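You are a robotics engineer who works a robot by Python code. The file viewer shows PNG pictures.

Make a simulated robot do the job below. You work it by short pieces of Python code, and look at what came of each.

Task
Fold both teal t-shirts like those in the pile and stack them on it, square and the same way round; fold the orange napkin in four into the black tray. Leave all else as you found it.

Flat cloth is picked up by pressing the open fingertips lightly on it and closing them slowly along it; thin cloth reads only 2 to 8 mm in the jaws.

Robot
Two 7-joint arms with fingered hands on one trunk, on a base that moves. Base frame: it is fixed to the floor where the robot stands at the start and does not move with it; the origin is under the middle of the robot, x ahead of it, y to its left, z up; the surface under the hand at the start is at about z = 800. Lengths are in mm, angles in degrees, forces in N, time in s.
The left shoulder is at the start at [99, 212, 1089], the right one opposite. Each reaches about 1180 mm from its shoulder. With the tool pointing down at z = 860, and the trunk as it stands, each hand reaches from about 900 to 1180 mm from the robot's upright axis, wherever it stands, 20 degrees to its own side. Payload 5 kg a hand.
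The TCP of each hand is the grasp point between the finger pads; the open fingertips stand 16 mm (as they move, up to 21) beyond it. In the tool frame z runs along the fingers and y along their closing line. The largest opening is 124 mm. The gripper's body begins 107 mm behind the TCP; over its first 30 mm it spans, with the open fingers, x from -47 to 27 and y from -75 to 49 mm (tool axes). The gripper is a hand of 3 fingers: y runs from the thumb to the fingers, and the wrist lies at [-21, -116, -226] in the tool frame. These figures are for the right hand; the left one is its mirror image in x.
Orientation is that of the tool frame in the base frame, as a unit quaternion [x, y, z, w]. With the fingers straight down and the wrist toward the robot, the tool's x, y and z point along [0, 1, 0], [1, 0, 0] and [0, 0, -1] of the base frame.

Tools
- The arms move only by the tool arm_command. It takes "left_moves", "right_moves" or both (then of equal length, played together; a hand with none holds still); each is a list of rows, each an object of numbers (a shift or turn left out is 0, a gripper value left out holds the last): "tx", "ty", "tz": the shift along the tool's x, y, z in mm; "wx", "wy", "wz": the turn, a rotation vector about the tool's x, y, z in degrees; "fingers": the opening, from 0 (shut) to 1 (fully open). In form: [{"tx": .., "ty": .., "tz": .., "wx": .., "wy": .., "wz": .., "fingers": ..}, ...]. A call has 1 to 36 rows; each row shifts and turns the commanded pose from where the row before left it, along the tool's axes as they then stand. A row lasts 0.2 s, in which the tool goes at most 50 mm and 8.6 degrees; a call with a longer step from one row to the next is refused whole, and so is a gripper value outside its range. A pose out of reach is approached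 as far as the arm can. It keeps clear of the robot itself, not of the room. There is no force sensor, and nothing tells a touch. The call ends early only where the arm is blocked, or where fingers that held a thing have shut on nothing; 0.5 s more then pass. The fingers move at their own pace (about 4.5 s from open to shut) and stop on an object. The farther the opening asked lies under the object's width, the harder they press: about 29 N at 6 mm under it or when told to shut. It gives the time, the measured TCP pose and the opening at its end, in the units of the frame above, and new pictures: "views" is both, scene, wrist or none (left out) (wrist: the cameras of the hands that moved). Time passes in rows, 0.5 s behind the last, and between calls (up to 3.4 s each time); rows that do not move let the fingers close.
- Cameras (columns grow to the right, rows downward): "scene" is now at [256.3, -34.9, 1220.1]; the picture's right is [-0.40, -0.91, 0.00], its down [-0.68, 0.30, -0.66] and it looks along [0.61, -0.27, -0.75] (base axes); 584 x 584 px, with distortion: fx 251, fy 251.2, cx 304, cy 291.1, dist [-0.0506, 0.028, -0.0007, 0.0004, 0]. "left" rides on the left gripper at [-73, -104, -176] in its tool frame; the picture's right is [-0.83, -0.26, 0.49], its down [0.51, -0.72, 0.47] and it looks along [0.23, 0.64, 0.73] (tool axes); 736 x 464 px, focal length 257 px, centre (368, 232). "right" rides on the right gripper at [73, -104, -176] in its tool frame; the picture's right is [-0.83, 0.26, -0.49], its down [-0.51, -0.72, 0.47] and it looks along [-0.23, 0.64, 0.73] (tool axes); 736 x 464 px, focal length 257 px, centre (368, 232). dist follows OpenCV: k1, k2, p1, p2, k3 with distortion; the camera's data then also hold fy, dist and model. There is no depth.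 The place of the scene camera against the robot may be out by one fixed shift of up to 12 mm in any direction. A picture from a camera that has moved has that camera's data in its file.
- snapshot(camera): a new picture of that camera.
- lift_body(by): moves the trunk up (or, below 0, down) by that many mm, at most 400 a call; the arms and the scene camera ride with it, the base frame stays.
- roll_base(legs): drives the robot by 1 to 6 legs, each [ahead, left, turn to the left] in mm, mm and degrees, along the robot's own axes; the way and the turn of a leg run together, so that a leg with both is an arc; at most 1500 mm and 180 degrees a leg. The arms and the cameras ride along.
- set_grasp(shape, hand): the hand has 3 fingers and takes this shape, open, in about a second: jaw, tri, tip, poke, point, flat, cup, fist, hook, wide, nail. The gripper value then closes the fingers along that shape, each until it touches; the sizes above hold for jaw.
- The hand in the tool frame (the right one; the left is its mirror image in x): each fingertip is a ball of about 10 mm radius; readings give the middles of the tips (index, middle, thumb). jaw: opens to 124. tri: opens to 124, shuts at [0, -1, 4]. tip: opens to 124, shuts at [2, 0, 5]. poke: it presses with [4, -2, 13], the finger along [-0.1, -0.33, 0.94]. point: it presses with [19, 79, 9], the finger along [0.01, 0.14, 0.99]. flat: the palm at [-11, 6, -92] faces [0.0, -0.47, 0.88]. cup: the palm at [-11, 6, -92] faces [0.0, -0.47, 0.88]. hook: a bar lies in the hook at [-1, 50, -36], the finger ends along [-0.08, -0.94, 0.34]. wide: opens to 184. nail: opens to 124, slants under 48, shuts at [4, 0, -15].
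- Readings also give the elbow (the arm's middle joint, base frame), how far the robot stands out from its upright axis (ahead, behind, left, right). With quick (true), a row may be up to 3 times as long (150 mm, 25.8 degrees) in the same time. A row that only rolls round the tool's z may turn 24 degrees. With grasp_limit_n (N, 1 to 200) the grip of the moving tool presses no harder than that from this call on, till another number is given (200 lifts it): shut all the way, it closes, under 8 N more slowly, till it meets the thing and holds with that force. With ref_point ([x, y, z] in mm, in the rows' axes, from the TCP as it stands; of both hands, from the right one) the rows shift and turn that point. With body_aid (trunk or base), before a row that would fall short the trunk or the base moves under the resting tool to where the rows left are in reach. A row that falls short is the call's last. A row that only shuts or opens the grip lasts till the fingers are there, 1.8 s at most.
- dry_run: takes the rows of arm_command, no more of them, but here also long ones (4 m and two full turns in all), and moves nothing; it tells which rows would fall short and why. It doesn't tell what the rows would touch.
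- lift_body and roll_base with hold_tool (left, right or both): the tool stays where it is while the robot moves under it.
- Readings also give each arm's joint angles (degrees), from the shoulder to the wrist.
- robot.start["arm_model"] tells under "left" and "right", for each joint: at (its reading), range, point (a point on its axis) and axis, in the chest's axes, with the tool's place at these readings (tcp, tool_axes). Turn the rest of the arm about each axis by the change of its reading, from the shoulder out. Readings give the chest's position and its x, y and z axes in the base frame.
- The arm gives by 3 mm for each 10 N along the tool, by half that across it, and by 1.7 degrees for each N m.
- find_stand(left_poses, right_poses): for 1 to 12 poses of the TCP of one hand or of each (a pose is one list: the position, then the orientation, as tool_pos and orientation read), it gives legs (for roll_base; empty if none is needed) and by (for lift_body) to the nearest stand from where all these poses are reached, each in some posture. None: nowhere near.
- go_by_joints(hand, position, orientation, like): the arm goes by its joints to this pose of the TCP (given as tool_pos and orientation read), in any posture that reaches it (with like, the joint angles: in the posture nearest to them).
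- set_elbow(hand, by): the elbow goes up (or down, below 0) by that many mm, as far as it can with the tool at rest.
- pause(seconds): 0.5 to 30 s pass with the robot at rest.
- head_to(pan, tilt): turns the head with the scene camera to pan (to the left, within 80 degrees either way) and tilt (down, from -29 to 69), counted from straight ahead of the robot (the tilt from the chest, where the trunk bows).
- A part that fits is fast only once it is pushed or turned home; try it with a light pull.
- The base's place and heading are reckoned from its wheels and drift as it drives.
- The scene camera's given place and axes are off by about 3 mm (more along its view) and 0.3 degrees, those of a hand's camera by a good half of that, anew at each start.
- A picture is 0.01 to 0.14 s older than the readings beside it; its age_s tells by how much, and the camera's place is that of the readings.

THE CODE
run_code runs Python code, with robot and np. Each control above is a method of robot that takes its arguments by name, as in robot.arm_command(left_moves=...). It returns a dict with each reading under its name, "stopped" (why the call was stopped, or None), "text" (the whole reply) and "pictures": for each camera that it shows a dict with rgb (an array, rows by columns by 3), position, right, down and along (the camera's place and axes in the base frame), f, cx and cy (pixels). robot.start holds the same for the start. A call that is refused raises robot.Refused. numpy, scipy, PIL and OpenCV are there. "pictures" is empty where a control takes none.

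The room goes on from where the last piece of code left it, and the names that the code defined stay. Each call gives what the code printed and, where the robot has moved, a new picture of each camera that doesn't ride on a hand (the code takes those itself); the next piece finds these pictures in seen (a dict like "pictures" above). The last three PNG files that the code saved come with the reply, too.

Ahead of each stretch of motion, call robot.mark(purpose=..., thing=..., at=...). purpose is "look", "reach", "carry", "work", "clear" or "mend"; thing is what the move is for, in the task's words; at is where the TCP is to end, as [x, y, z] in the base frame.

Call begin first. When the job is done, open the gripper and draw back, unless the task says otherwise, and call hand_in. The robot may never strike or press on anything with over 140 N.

Request:
begin()

```text
The code runs in /workdir/runs/start0.
time: 0.0
left_tool_pos: [729.9, 17.9, 957.2]
left_orientation: [0.705, 0.709, -0.001, 0.0]
left_finger_gap: 123.7
left_shape: jaw
left_fingertips: [[-8.9, 71.8, 3.8], [15.9, 71.8, 4.6], [0.1, -71.9, 2.3]]
left_joint angles: [119.9, 33.9, -70.7, 115.6, 55.4, -98.1, 73.3]
left_elbow: [513.0, 450.9, 1056.2]
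right_tool_pos: [643.4, -527.4, 1014.0]
right_orientation: [0.708, 0.706, 0.0, 0.004]
right_finger_gap: 123.7
right_shape: jaw
right_fingertips: [[9.1, 71.1, 4.2], [-14.9, 71.8, 5.3], [0.4, -71.6, 2.6]]
right_joint angles: [51.4, 102.8, -5.5, 113.7, 89.9, -60.1, 25.7]
right_elbow: [106.0, -678.9, 1197.1]
trunk travel left (down, up): [-277.0, 286.0]
robot x, y, heading: [1.8, -0.5, -0.1]
stands out: [820.0, 300.0, 540.0, 760.0]
chest position: [82.6, -0.0, 1100.6]
chest axes: [[0.8085, 0.0001, -0.5884], [-0.0001, 1.0, 0.0], [0.5884, 0.0001, 0.8085]]
head pan, tilt: [-23.9, 48.4]
at 0 s; pictures: scene
```

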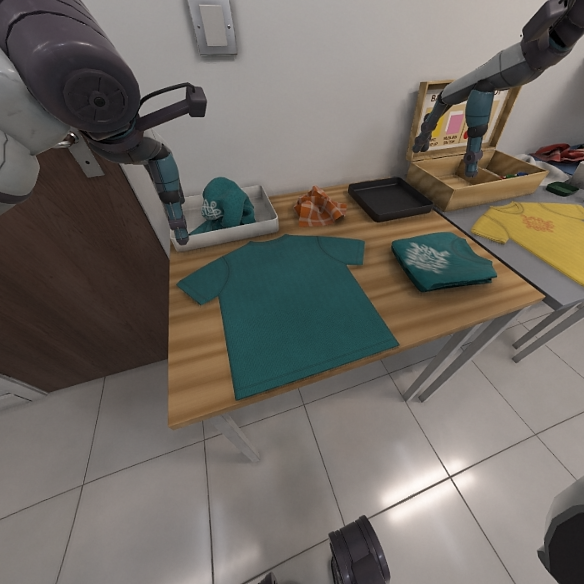

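```python
import os, json
from PIL import Image
print(os.getcwd())
print(robot.start.keys())
for k,v in robot.start.items():
    if k not in ('pictures','text'): print(k, v)
p=robot.start['pictures']['scene']
print({k:v for k,v in p.items() if k!='rgb'})
S={}
for c in ['scene','left','right']:
    r=robot.snapshot(camera=c)
    S[c]=r['pictures'][c]
    print(c,{k:v for k,v in S[c].items() if k!='rgb'})
Image.fromarray(S['scene']['rgb']).resize((1752,1752),Image.LANCZOS).save('s.png')
Image.fromarray(S['left']['rgb']).resize((1472,928),Image.LANCZOS).save('l.png')
Image.fromarray(S['right']['rgb']).resize((1472,928),Image.LANCZOS).save('r.png')
print([m for m in dir(robot) if not m.startswith('_')])
```

```text
/workdir/runs/start0
dict_keys(['stopped', 'text', 'time', 'left_tool_pos', 'left_orientation', 'left_finger_gap', 'left_shape', 'left_fingertips', 'left_joint angles', 'left_elbow', 'right_tool_pos', 'right_orientation', 'right_finger_gap', 'right_shape', 'right_fingertips', 'right_joint angles', 'right_elbow', 'trunk travel left (down, up)', 'robot x, y, heading', 'stands out', 'chest position', 'chest axes', 'head pan, tilt', 'pictures', 'arm_model'])
stopped None
time 0.0
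left_tool_pos [729.9, 17.9, 957.2]
left_orientation [0.705, 0.709, -0.001, 0.0]
left_finger_gap 123.7
left_shape jaw
left_fingertips [[-8.9, 71.8, 3.8], [15.9, 71.8, 4.6], [0.1, -71.9, 2.3]]
left_joint angles [119.9, 33.9, -70.7, 115.6, 55.4, -98.1, 73.3]
left_elbow [513.0, 450.9, 1056.2]
right_tool_pos [643.4, -527.4, 1014.0]
right_orientation [0.708, 0.706, 0.0, 0.004]
right_finger_gap 123.7
right_shape jaw
right_fingertips [[9.1, 71.1, 4.2], [-14.9, 71.8, 5.3], [0.4, -71.6, 2.6]]
right_joint angles [51.4, 102.8, -5.5, 113.7, 89.9, -60.1, 25.7]
right_elbow [106.0, -678.9, 1197.1]
trunk travel left (down, up) [-277.0, 286.0]
robot x, y, heading [1.8, -0.5, -0.1]
stands out [820.0, 300.0, 540.0, 760.0]
chest position [82.6, -0.0, 1100.6]
chest axes [[0.8085, 0.0001, -0.5884], [-0.0001, 1.0, 0.0], [0.5884, 0.0001, 0.8085]]
head pan, tilt [-23.9, 48.4]
arm_model {'left': {'at': [119.91, 33.94, -70.67, 115.55, 55.4, -98.08, 73.28], 'range': [[-66.0, 170.0], [-23.0, 147.0], [-147.0, 147.0], [2.0, 144.0], [-164.0, 164.0], [-115.0, 115.0], [-172.0, 172.0]], 'point': [[20.0, 127.9, 0.0], [20.0, 211.7, 0.0], [123.2, 291.9, 59.4], [374.5, 450.7, 217.6], [395.7, 322.9, 284.4], [381.5, 38.5, 379.7], [434.1, 38.6, 363.6]], 'axis': [[0.0, -1.0, 0.0], [-0.4986, 0.0, 0.8668], [-0.7191, -0.5584, -0.4137], [0.6307, -0.2746, -0.7258], [0.047, 0.9471, -0.3175], [-0.2794, -0.2927, -0.9145], [-0.9561, -0.0028, 0.293]], 'slides': [False, False, False, False, False, False, False], 'tcp': [607.8, 17.6, 265.3], 'tool_axes': [[-0.0042, 1.0, -0.0042], [0.8094, 0.0058, 0.5872], [0.5872, -0.0009, -0.8094]]}, 'right': {'at': [51.44, 102.79, -5.48, 113.66, 89.94, -60.08, 25.66], 'range': [[-66.0, 170.0], [-23.0, 147.0], [-147.0, 147.0], [2.0, 144.0], [-164.0, 164.0], [-115.0, 115.0], [-172.0, 172.0]],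 'point': [[20.0, -128.0, 0.0], [20.0, -211.7, 0.0], [-4.8, -351.7, 19.8], [-37.9, -679.0, 91.9], [65.9, -658.9, 192.2], [277.5, -547.2, 373.7], [330.2, -547.5, 357.9]], 'axis': [[0.0, -1.0, 0.0], [-0.6233, 0.0, -0.7819], [-0.173, -0.9752, 0.1379], [-0.6996, 0.2203, 0.6797], [0.7045, 0.3719, 0.6045], [0.119, -0.9015, 0.4161], [0.9578, -0.0062, -0.2872]], 'slides': [False, False, False, False, False, False, False], 'tcp': [504.4, -527.3, 260.5], 'tool_axes': [[0.006, 1.0, -0.0014], [0.8058, -0.004, 0.5921], [0.5921, -0.0047, -0.8059]]}}
{'position': array([ 256.3,  -34.9, 1220.1]), 'right': array([-0.4045, -0.9145,  0.    ]), 'down': array([-0.6837,  0.3024, -0.6642]), 'along': array([ 0.6074, -0.2687, -0.7476]), 'f': 251.0, 'cx': 304.0, 'cy': 291.1, 'fy': 251.2, 'dist': array([-0.0506,  0.028 , -0.0007,  0.0004,  0.    ]), 'model': 'radial', 'age_s': 0.014}
scene {'position': array([ 256.3,  -34.9, 1220.1]), 'right': array([-0.4045, -0.9145,  0.    ]), 'down': array([-0.6837,  0.3024, -0.6642]), 'along': array([ 0.6074, -0.2687, -0.7476]), 'f': 251.0, 'cx': 304.0, 'cy': 291.1, 'fy': 251.2, 'dist': array([-0.0506,  0.028 , -0.0007,  0.0004,  0.    ]), 'model': 'radial', 'age_s': 0.014}
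left {'position': array([ 626.1,  -55.7, 1133.7]), 'right': array([-0.2561, -0.8327, -0.4911]), 'down': array([-0.725 ,  0.5014, -0.4723]), 'along': array([ 0.6395,  0.235 , -0.732 ]), 'f': 257.0, 'cx': 368.0, 'cy': 232.0, 'age_s': 0.044}
right {'position': array([ 538.9, -453.8, 1189.6]), 'right': array([ 0.2561, -0.8283,  0.4983]), 'down': array([-0.7202, -0.5073, -0.4732]), 'along': array([ 0.6447, -0.2377, -0.7265]), 'f': 257.0, 'cx': 368.0, 'cy': 232.0, 'age_s': 0.029}
['Refused', 'start']
at 0 s; pictures: s.png, l.png, r.png
```

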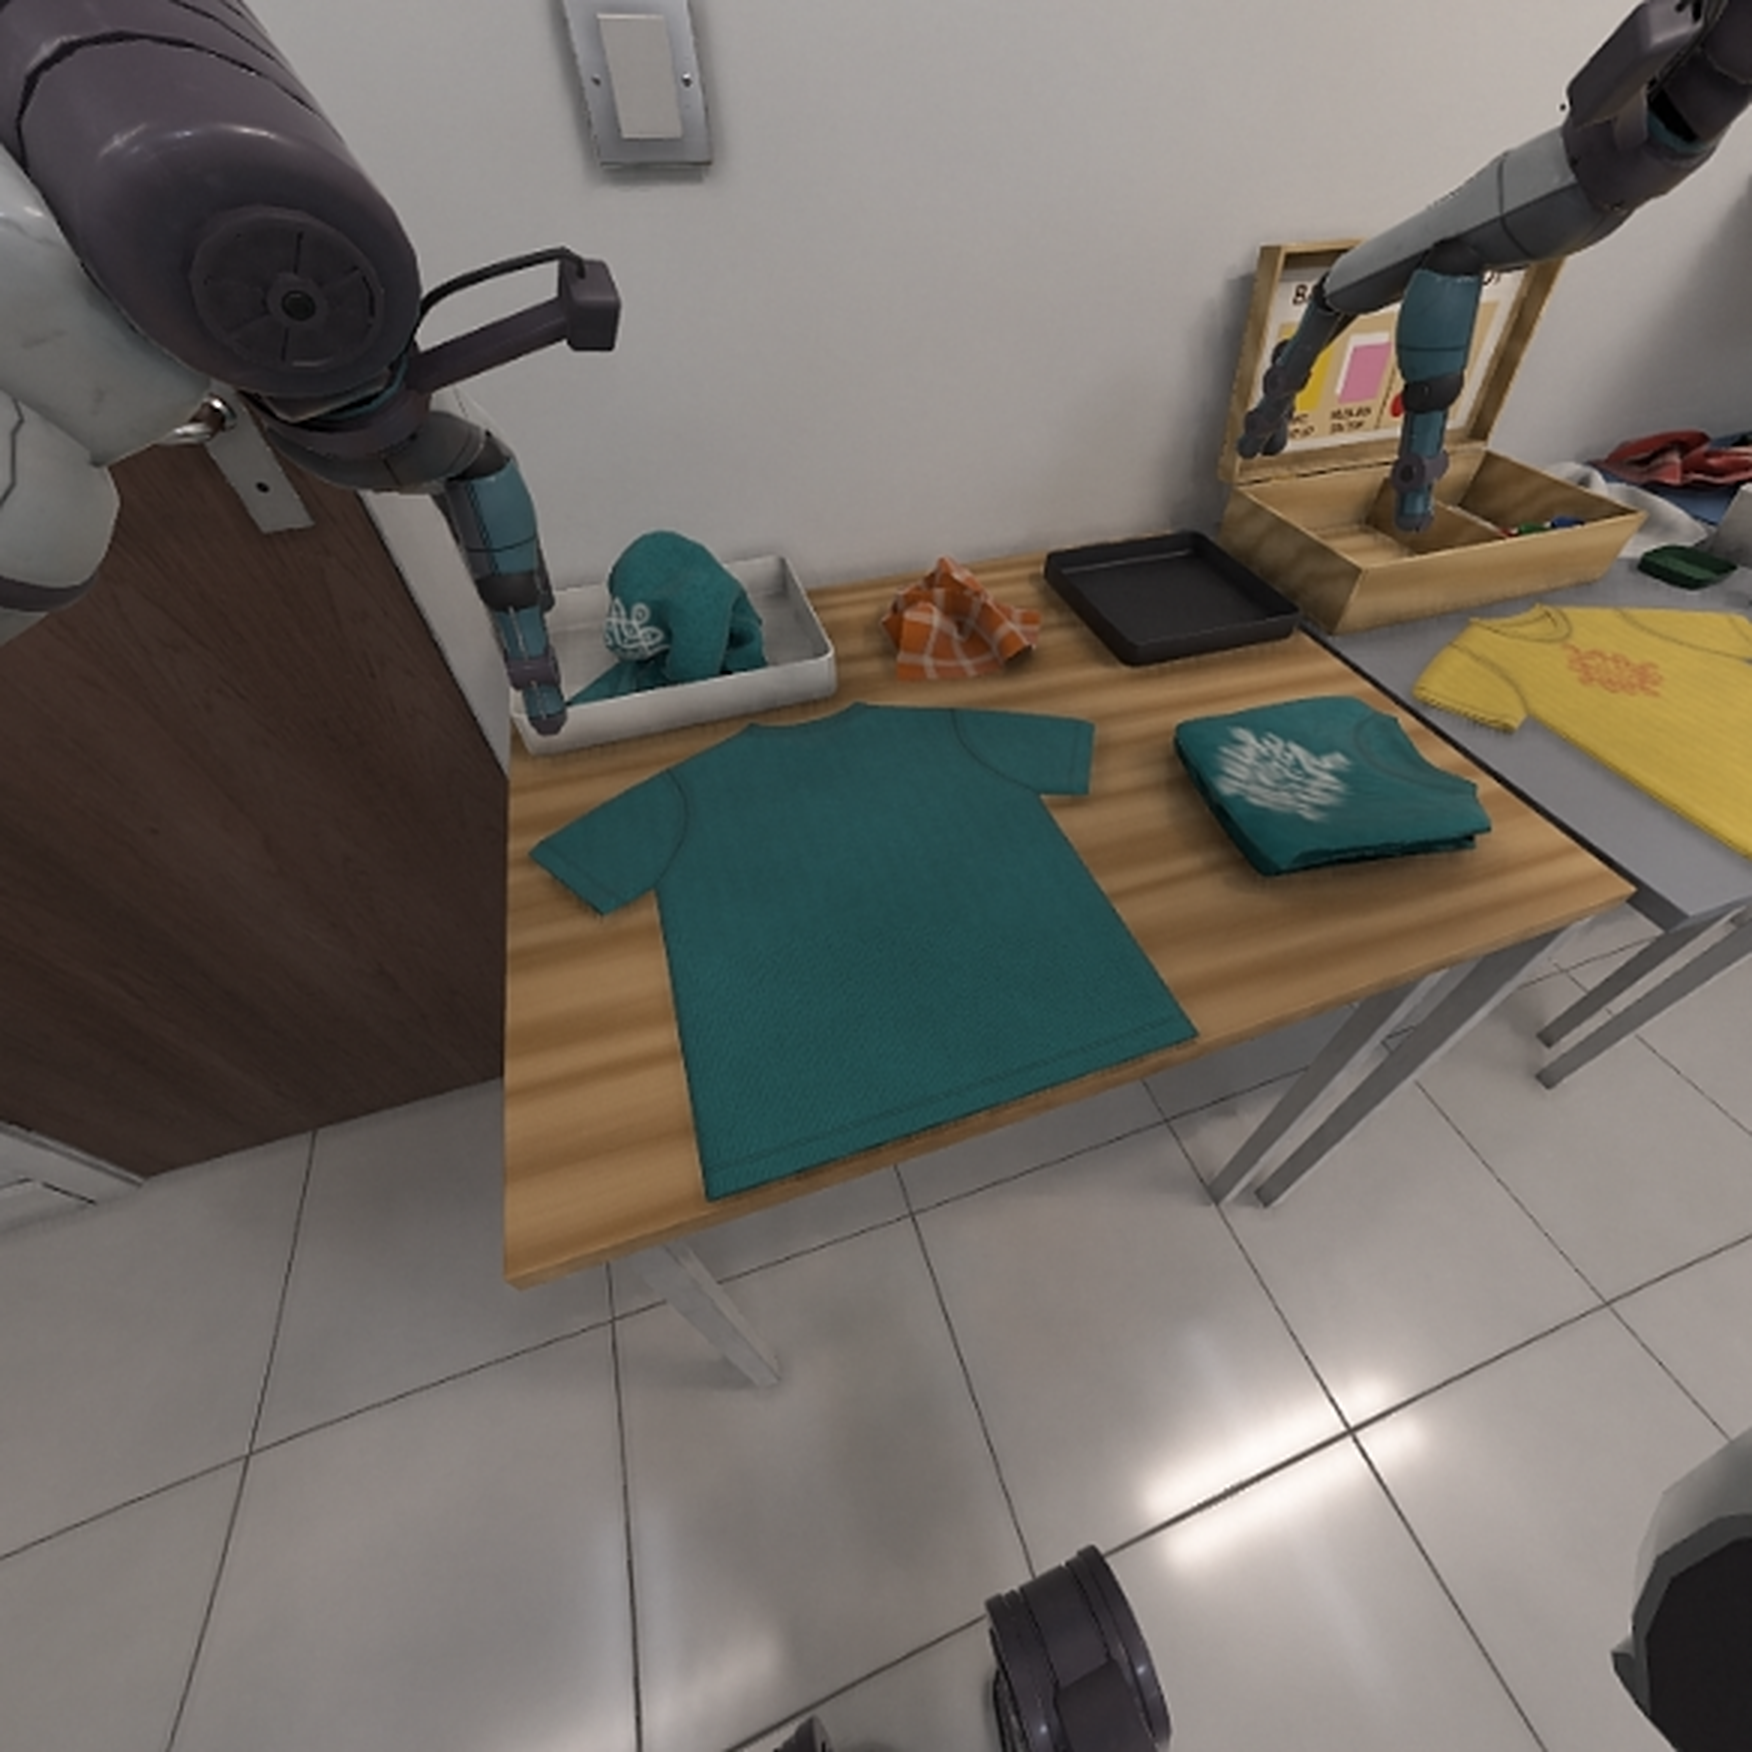

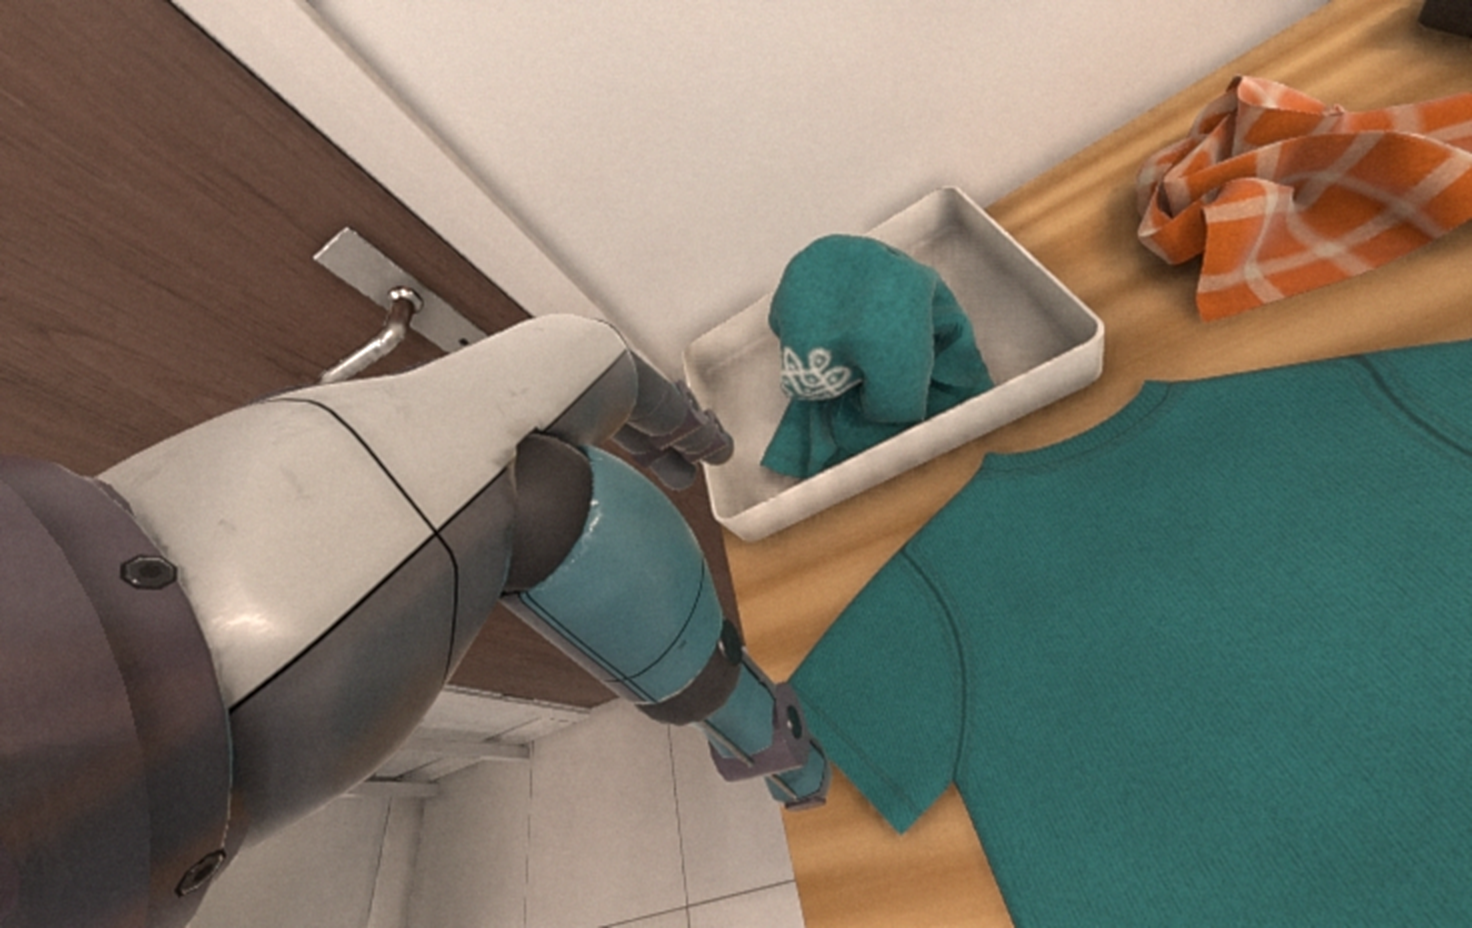

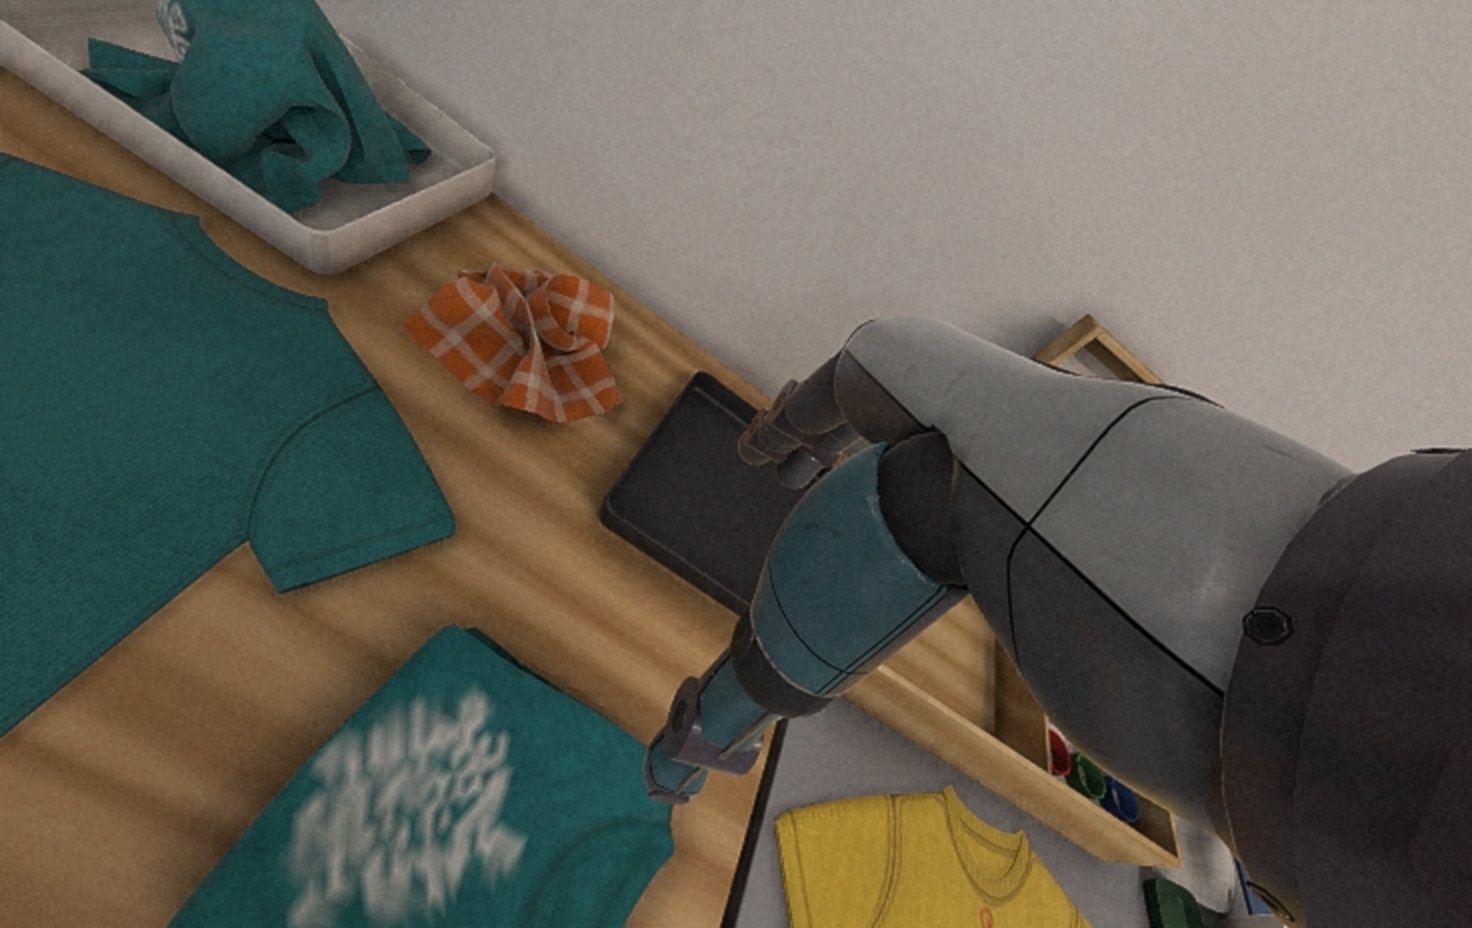

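```python
import cv2
from PIL import ImageDraw
from scipy.spatial.transform import Rotation as Rot, Slerp
def camR(p): return np.array([p['right'],p['down'],p['along']],float)
def camK(p): return np.array([[p['f'],0,p['cx']],[0,p.get('fy',p['f']),p['cy']],[0,0,1]],float)
def proj(p,X):
    X=np.asarray(X,float); sh=X.shape[:-1]
    Xc=(X.reshape(-1,3)-p['position'])@camR(p).T
    z=np.maximum(Xc[:,2],1e-3)
    x=Xc[:,0]/z;y=Xc[:,1]/z
    if p.get('dist') is not None:
        k1,k2,p1,p2,k3=p['dist']; r2=x*x+y*y
        f=1+k1*r2+k2*r2**2+k3*r2**3
        x,y=x*f+2*p1*x*y+p2*(r2+2*x*x), y*f+p1*(r2+2*y*y)+2*p2*x*y
    uv=np.stack([p['f']*x+p['cx'],p.get('fy',p['f'])*y+p['cy']],-1)
    uv[Xc[:,2]<1]=-1e4
    return uv.reshape(sh+(2,))
def ray(p,uv):
    uv=np.array(uv,float).reshape(1,1,2)
    d=np.array(p['dist'],float) if p.get('dist') is not None else np.zeros(5)
    n=cv2.undistortPointsIter(uv,camK(p),d,None,None,(3,100,1e-9)).reshape(2)
    v=camR(p).T@np.array([n[0],n[1],1.]); return v/np.linalg.norm(v)
def bp(p,uv,z):
    v=ray(p,uv); return p['position']+v*(z-p['position'][2])/v[2]
def tri(obs):
    A=np.zeros((3,3));b=np.zeros(3)
    for p,uv in obs:
        v=ray(p,uv);M=np.eye(3)-np.outer(v,v);A+=M;b+=M@p['position']
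    X=np.linalg.solve(A,b)
    return X,[round(float(np.linalg.norm(proj(p,X)-uv)),1) for p,uv in obs]
def ortho(p,z,xr=(350,1050),yr=(-850,250),s=1.5,grid=50,name=None,pts=None):
    xs=np.arange(xr[1],xr[0],-1/s);ys=np.arange(yr[1],yr[0],-1/s)
    X,Y=np.meshgrid(xs,ys,indexing='ij')
    uv=proj(p,np.stack([X,Y,np.full_like(X,z)],-1)).astype(np.float32)
    im=cv2.remap(p['rgb'],uv[...,0],uv[...,1],cv2.INTER_CUBIC)
    if name is None: return im
    I=Image.fromarray(im).convert('RGB');d=ImageDraw.Draw(I,'RGBA')
    if grid:
        for x in range(int(np.ceil(xr[0]/grid))*grid,xr[1],grid):
            r=(xr[1]-x)*s;d.line([(0,r),(I.width,r)],fill=(255,255,255,60));d.text((2,r-11),str(x),fill=(255,255,0,255))
        for y in range(int(np.ceil(yr[0]/grid))*grid,yr[1],grid):
            c=(yr[1]-y)*s;d.line([(c,0),(c,I.height)],fill=(255,255,255,60));d.text((c+2,2),str(y),fill=(255,255,0,255))
    for q in (pts or []):
        c=(yr[1]-q[1])*s;r=(xr[1]-q[0])*s;d.ellipse([c-3,r-3,c+3,r+3],outline=(255,0,0,255))
    I.save(name);return im
def crop(p,box,k,name,gain=1.0):
    a=np.clip(p['rgb'].astype(float)*gain,0,255).astype(np.uint8)
    I=Image.fromarray(a).crop(box);I.resize((int(I.width*k),int(I.height*k)),Image.LANCZOS).save(name)
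s,l,r=S['scene'],S['left'],S['right']
h=lambda u,v,k:((u+.5)/k-.5,(v+.5)/k-.5)
print('neckL',tri([(s,h(751,725,3)),(l,h(986,453,2)),(r,h(198,215,2))]))
print('neckR',tri([(s,h(859,702,3)),(l,h(1144,380,2)),(r,h(327,299,2))]))
print('sleeveR top',tri([(s,h(1093,723,3)),(r,h(455,535,2))]))
print('sleeveR bot',tri([(s,h(1089,794,3)),(r,h(279,592,2))]))
print('pitR',tri([(s,h(1041,795,3)),(r,h(247,541,2))]))
print('sleeveL bot',tri([(s,h(604,914,3)),(l,h(902,833,2))]))
print('pitL',tri([(s,h(656,890,3)),(l,h(955,782,2))]))
print('napkin corner',tri([(s,h(899,681,3)),(l,h(1202,320,2)),(r,h(406,325,2))]))
ortho(s,800,name='o.png')
```

```text
neckL (array([ 812.13252565, -121.13325493,  804.7357    ]), [1.3, 3.6, 1.9])
neckR (array([ 804.73534568, -220.77788211,  804.67749541]), [1.5, 4.5, 1.0])
sleeveR top (array([ 684.909427  , -400.62385388,  811.80882897]), [0.8, 1.6])
sleeveR bot (array([ 608.40531276, -344.64168412,  813.37381947]), [0.0, 0.1])
pitR (array([ 626.66475227, -311.56248063,  809.19260638]), [0.0, 0.1])
sleeveL bot (array([635.78280828,  29.08610123, 817.43364925]), [0.4, 0.7])
pitL (array([647.57221055,  -6.69013331, 813.12310118]), [0.3, 0.6])
napkin corner (array([ 823.86448081, -270.10506567,  801.95173722]), [1.4, 4.0, 0.8])
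at 0 s; pictures: o.png
```

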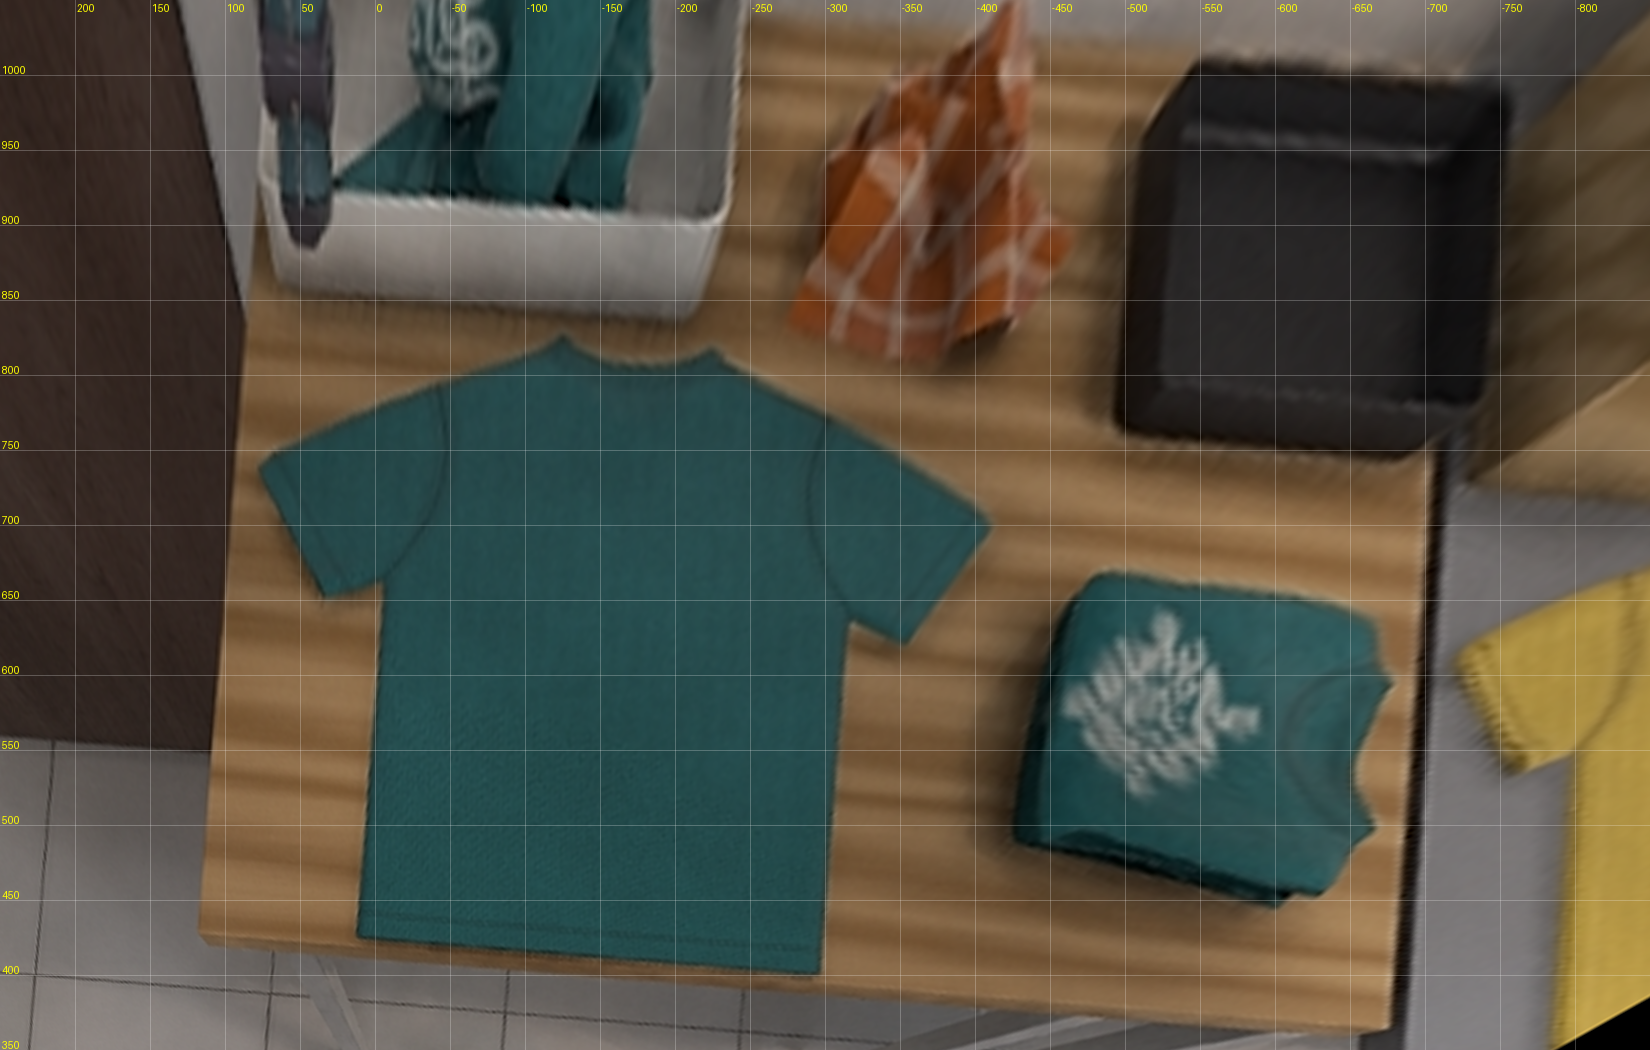

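```python
def avg(cam,n=6):
    ps=[robot.snapshot(camera=cam)['pictures'][cam] for i in range(n)]
    p=dict(ps[-1]);p['rgb']=np.mean([q['rgb'].astype(float) for q in ps],0).round().astype(np.uint8);return p
s,l,r=avg('scene'),avg('left'),avg('right')
crop(s,(375,215,515,305),10,'a.png',1.8)
crop(r,(60,280,400,464),4,'b.png',1.8)
print('L-R neckL',tri([(l,h(986,453,2)),(r,h(198,215,2))]))
print('L-R neckR',tri([(l,h(1144,380,2)),(r,h(327,299,2))]))
print('L-R napkin',tri([(l,h(1202,320,2)),(r,h(406,325,2))]))
a=ortho(s,803,s=1.2);b=ortho(l,803,s=1.2);c=ortho(r,803,s=1.2)
g=lambda im:np.clip((im[...,0].astype(float)/(im[...,1]+1.))*170,0,255).astype(np.uint8)
Image.fromarray(np.stack([g(a),g(b),g(c)],-1)).save('c.png')
```

```text
L-R neckL (array([ 813.86241245, -119.05413546,  799.56184808]), [1.8, 1.8])
L-R neckR (array([ 806.42341255, -219.01942167,  799.55269171]), [1.7, 1.5])
L-R napkin (array([ 825.22800915, -269.27781794,  797.23442305]), [1.4, 1.1])
at 0 s; pictures: a.png, b.png, c.png
```

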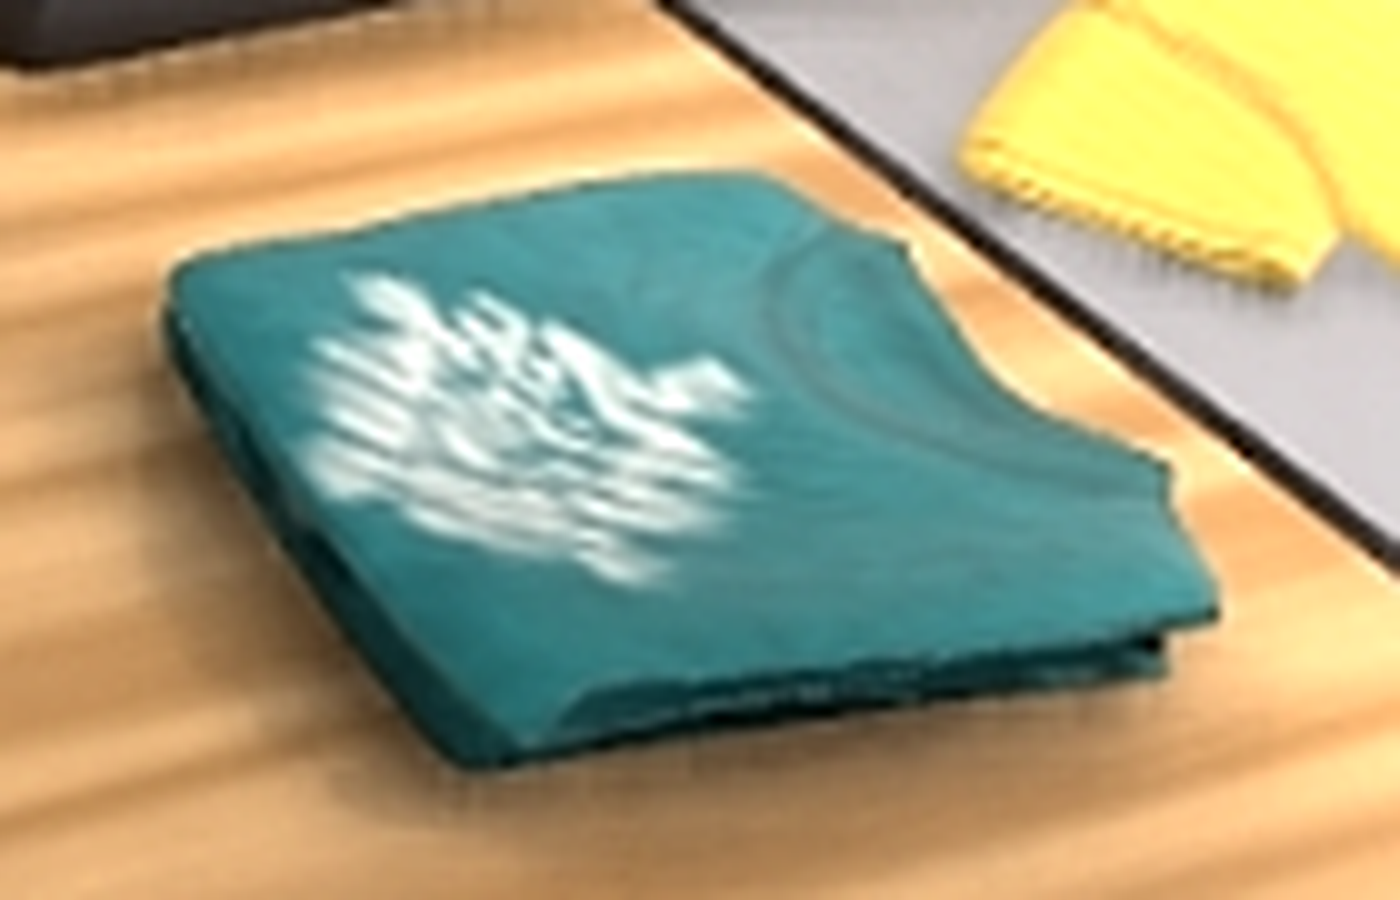

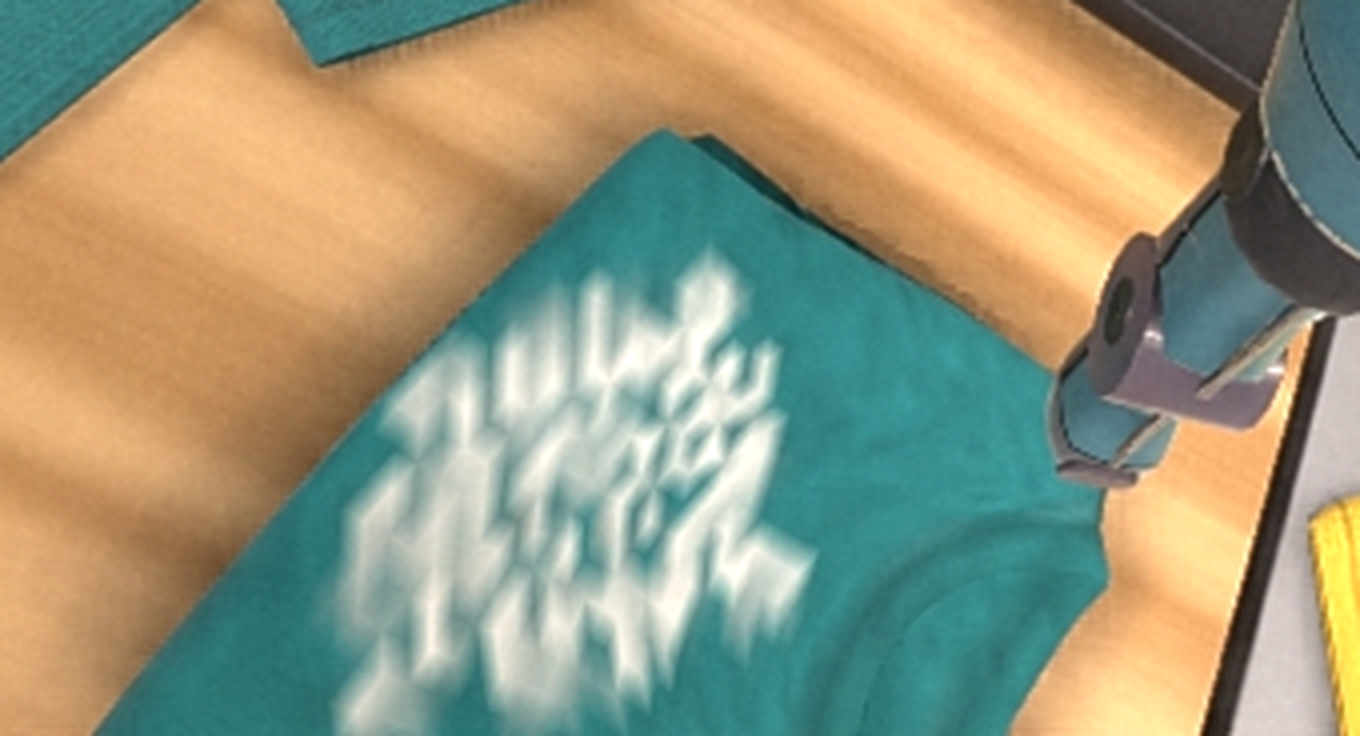

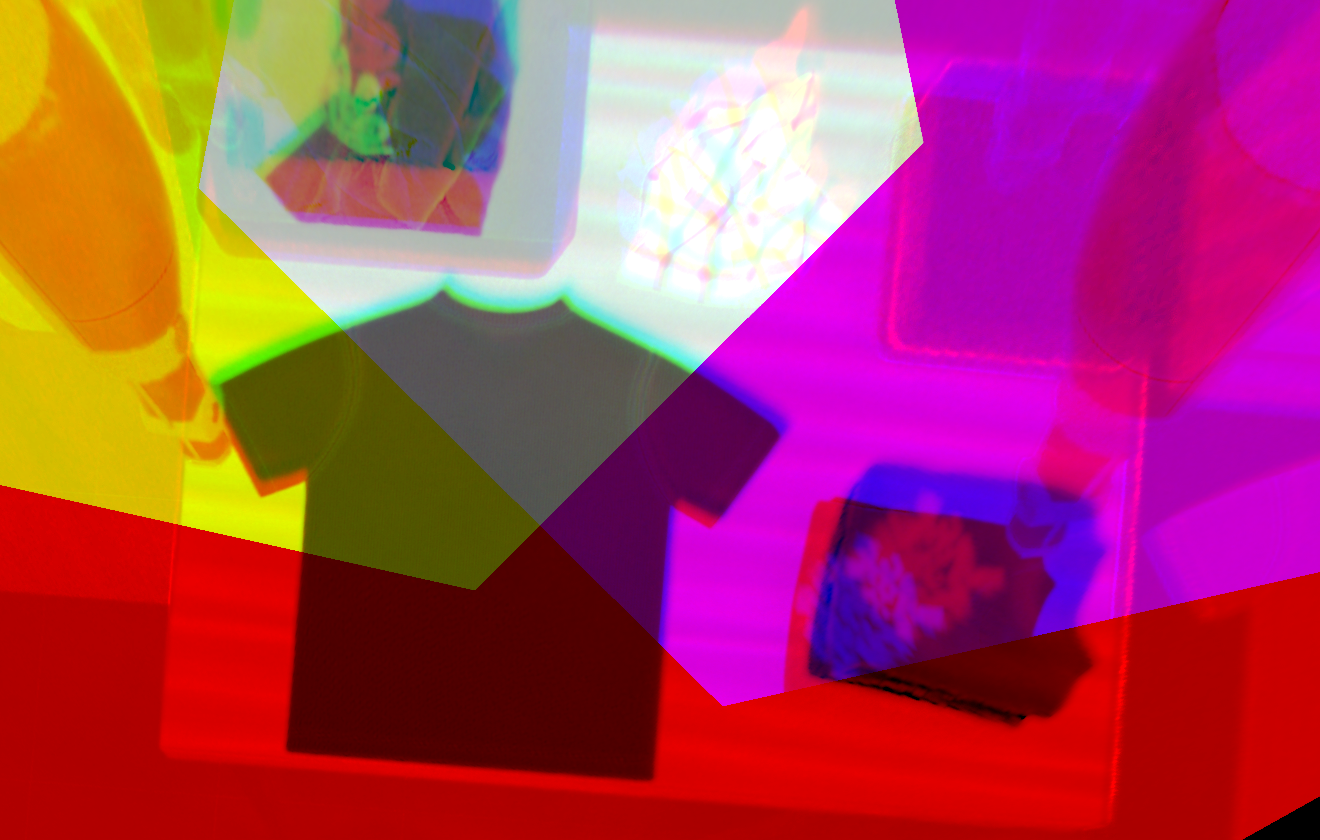

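```python
from scipy.optimize import least_squares
pairs=[(h(751,725,3),l,h(986,453,2)),(h(751,725,3),r,h(198,215,2)),(h(859,702,3),l,h(1144,380,2)),(h(859,702,3),r,h(327,299,2)),
(h(1093,723,3),r,h(455,535,2)),(h(1089,794,3),r,h(279,592,2)),(h(1041,795,3),r,h(247,541,2)),(h(604,914,3),l,h(902,833,2)),(h(656,890,3),l,h(955,782,2)),(h(954,709,3),l,h(1357,356,2)),(h(954,709,3),r,h(378,388,2)),(h(667,770,3),l,h(903,549,2))]
for z in (798,802,806):
    def res(d):
        p=dict(s);p['position']=s['position']+d
        return np.concatenate([(bp(p,a,z)-bp(c,b,z))[:2] for a,c,b in pairs])
    o=least_squares(res,[0,0,0]);print(z,o.x.round(1),np.sqrt(np.mean(o.fun**2)).round(2))
    if z==802: SH=o.x; print(o.fun.reshape(-1,2).round(1))
def fix(p):
    if p.get('dist') is not None and not p.get('fixed'):
        p=dict(p);p['position']=p['position']+SH;p['fixed']=True
    return p
s=fix(s)
A=lambda u,v:(375+(u+.5)/10-.5,215+(v+.5)/10-.5);B=lambda u,v:(60+(u+.5)/4-.5,280+(v+.5)/4-.5)
for n,a,b in [('print tip',A(740,385),B(800,580)),('print far',A(375,285),B(712,275)),('neck far',A(905,243),B(1108,580)),('corner',A(175,268),B(665,130))]:
    print(n,tri([(s,a),(r,b)]))
ortho(s,835,xr=(380,700),yr=(-720,-350),s=3.5,grid=20,name='a.png')
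ortho(r,835,xr=(380,700),yr=(-720,-350),s=3.5,grid=20,name='b.png')
ortho(s,802,name='o.png')
```

```text
798 [ -0.7   4.5 -10.1] 3.02
802 [-0.8  3.4 -7.4] 2.6
[[ 0.1 -1. ]
 [-5.3  1.3]
 [-0.1 -2.3]
 [-4.7  0.8]
 [ 2.6  1.5]
 [ 0.4 -3. ]
 [-2.8  0.8]
 [ 6.7  2.1]
 [ 1.8  0.7]
 [ 0.7 -1.5]
 [-2.6 -1. ]
 [ 3.4  1.5]]
806 [-0.9  2.3 -4.8] 2.79
print tip (array([ 536.51403422, -528.9770393 ,  833.37506247]), [0.9, 2.1])
print far (array([ 594.38565318, -467.49430942,  839.93855123]), [0.1, 0.2])
neck far (array([ 562.20918566, -616.05508507,  830.75457938]), [0.1, 0.2])
corner (array([ 625.82543736, -434.18500783,  832.88590958]), [0.2, 0.5])
at 0 s; pictures: a.png, b.png, o.png
```

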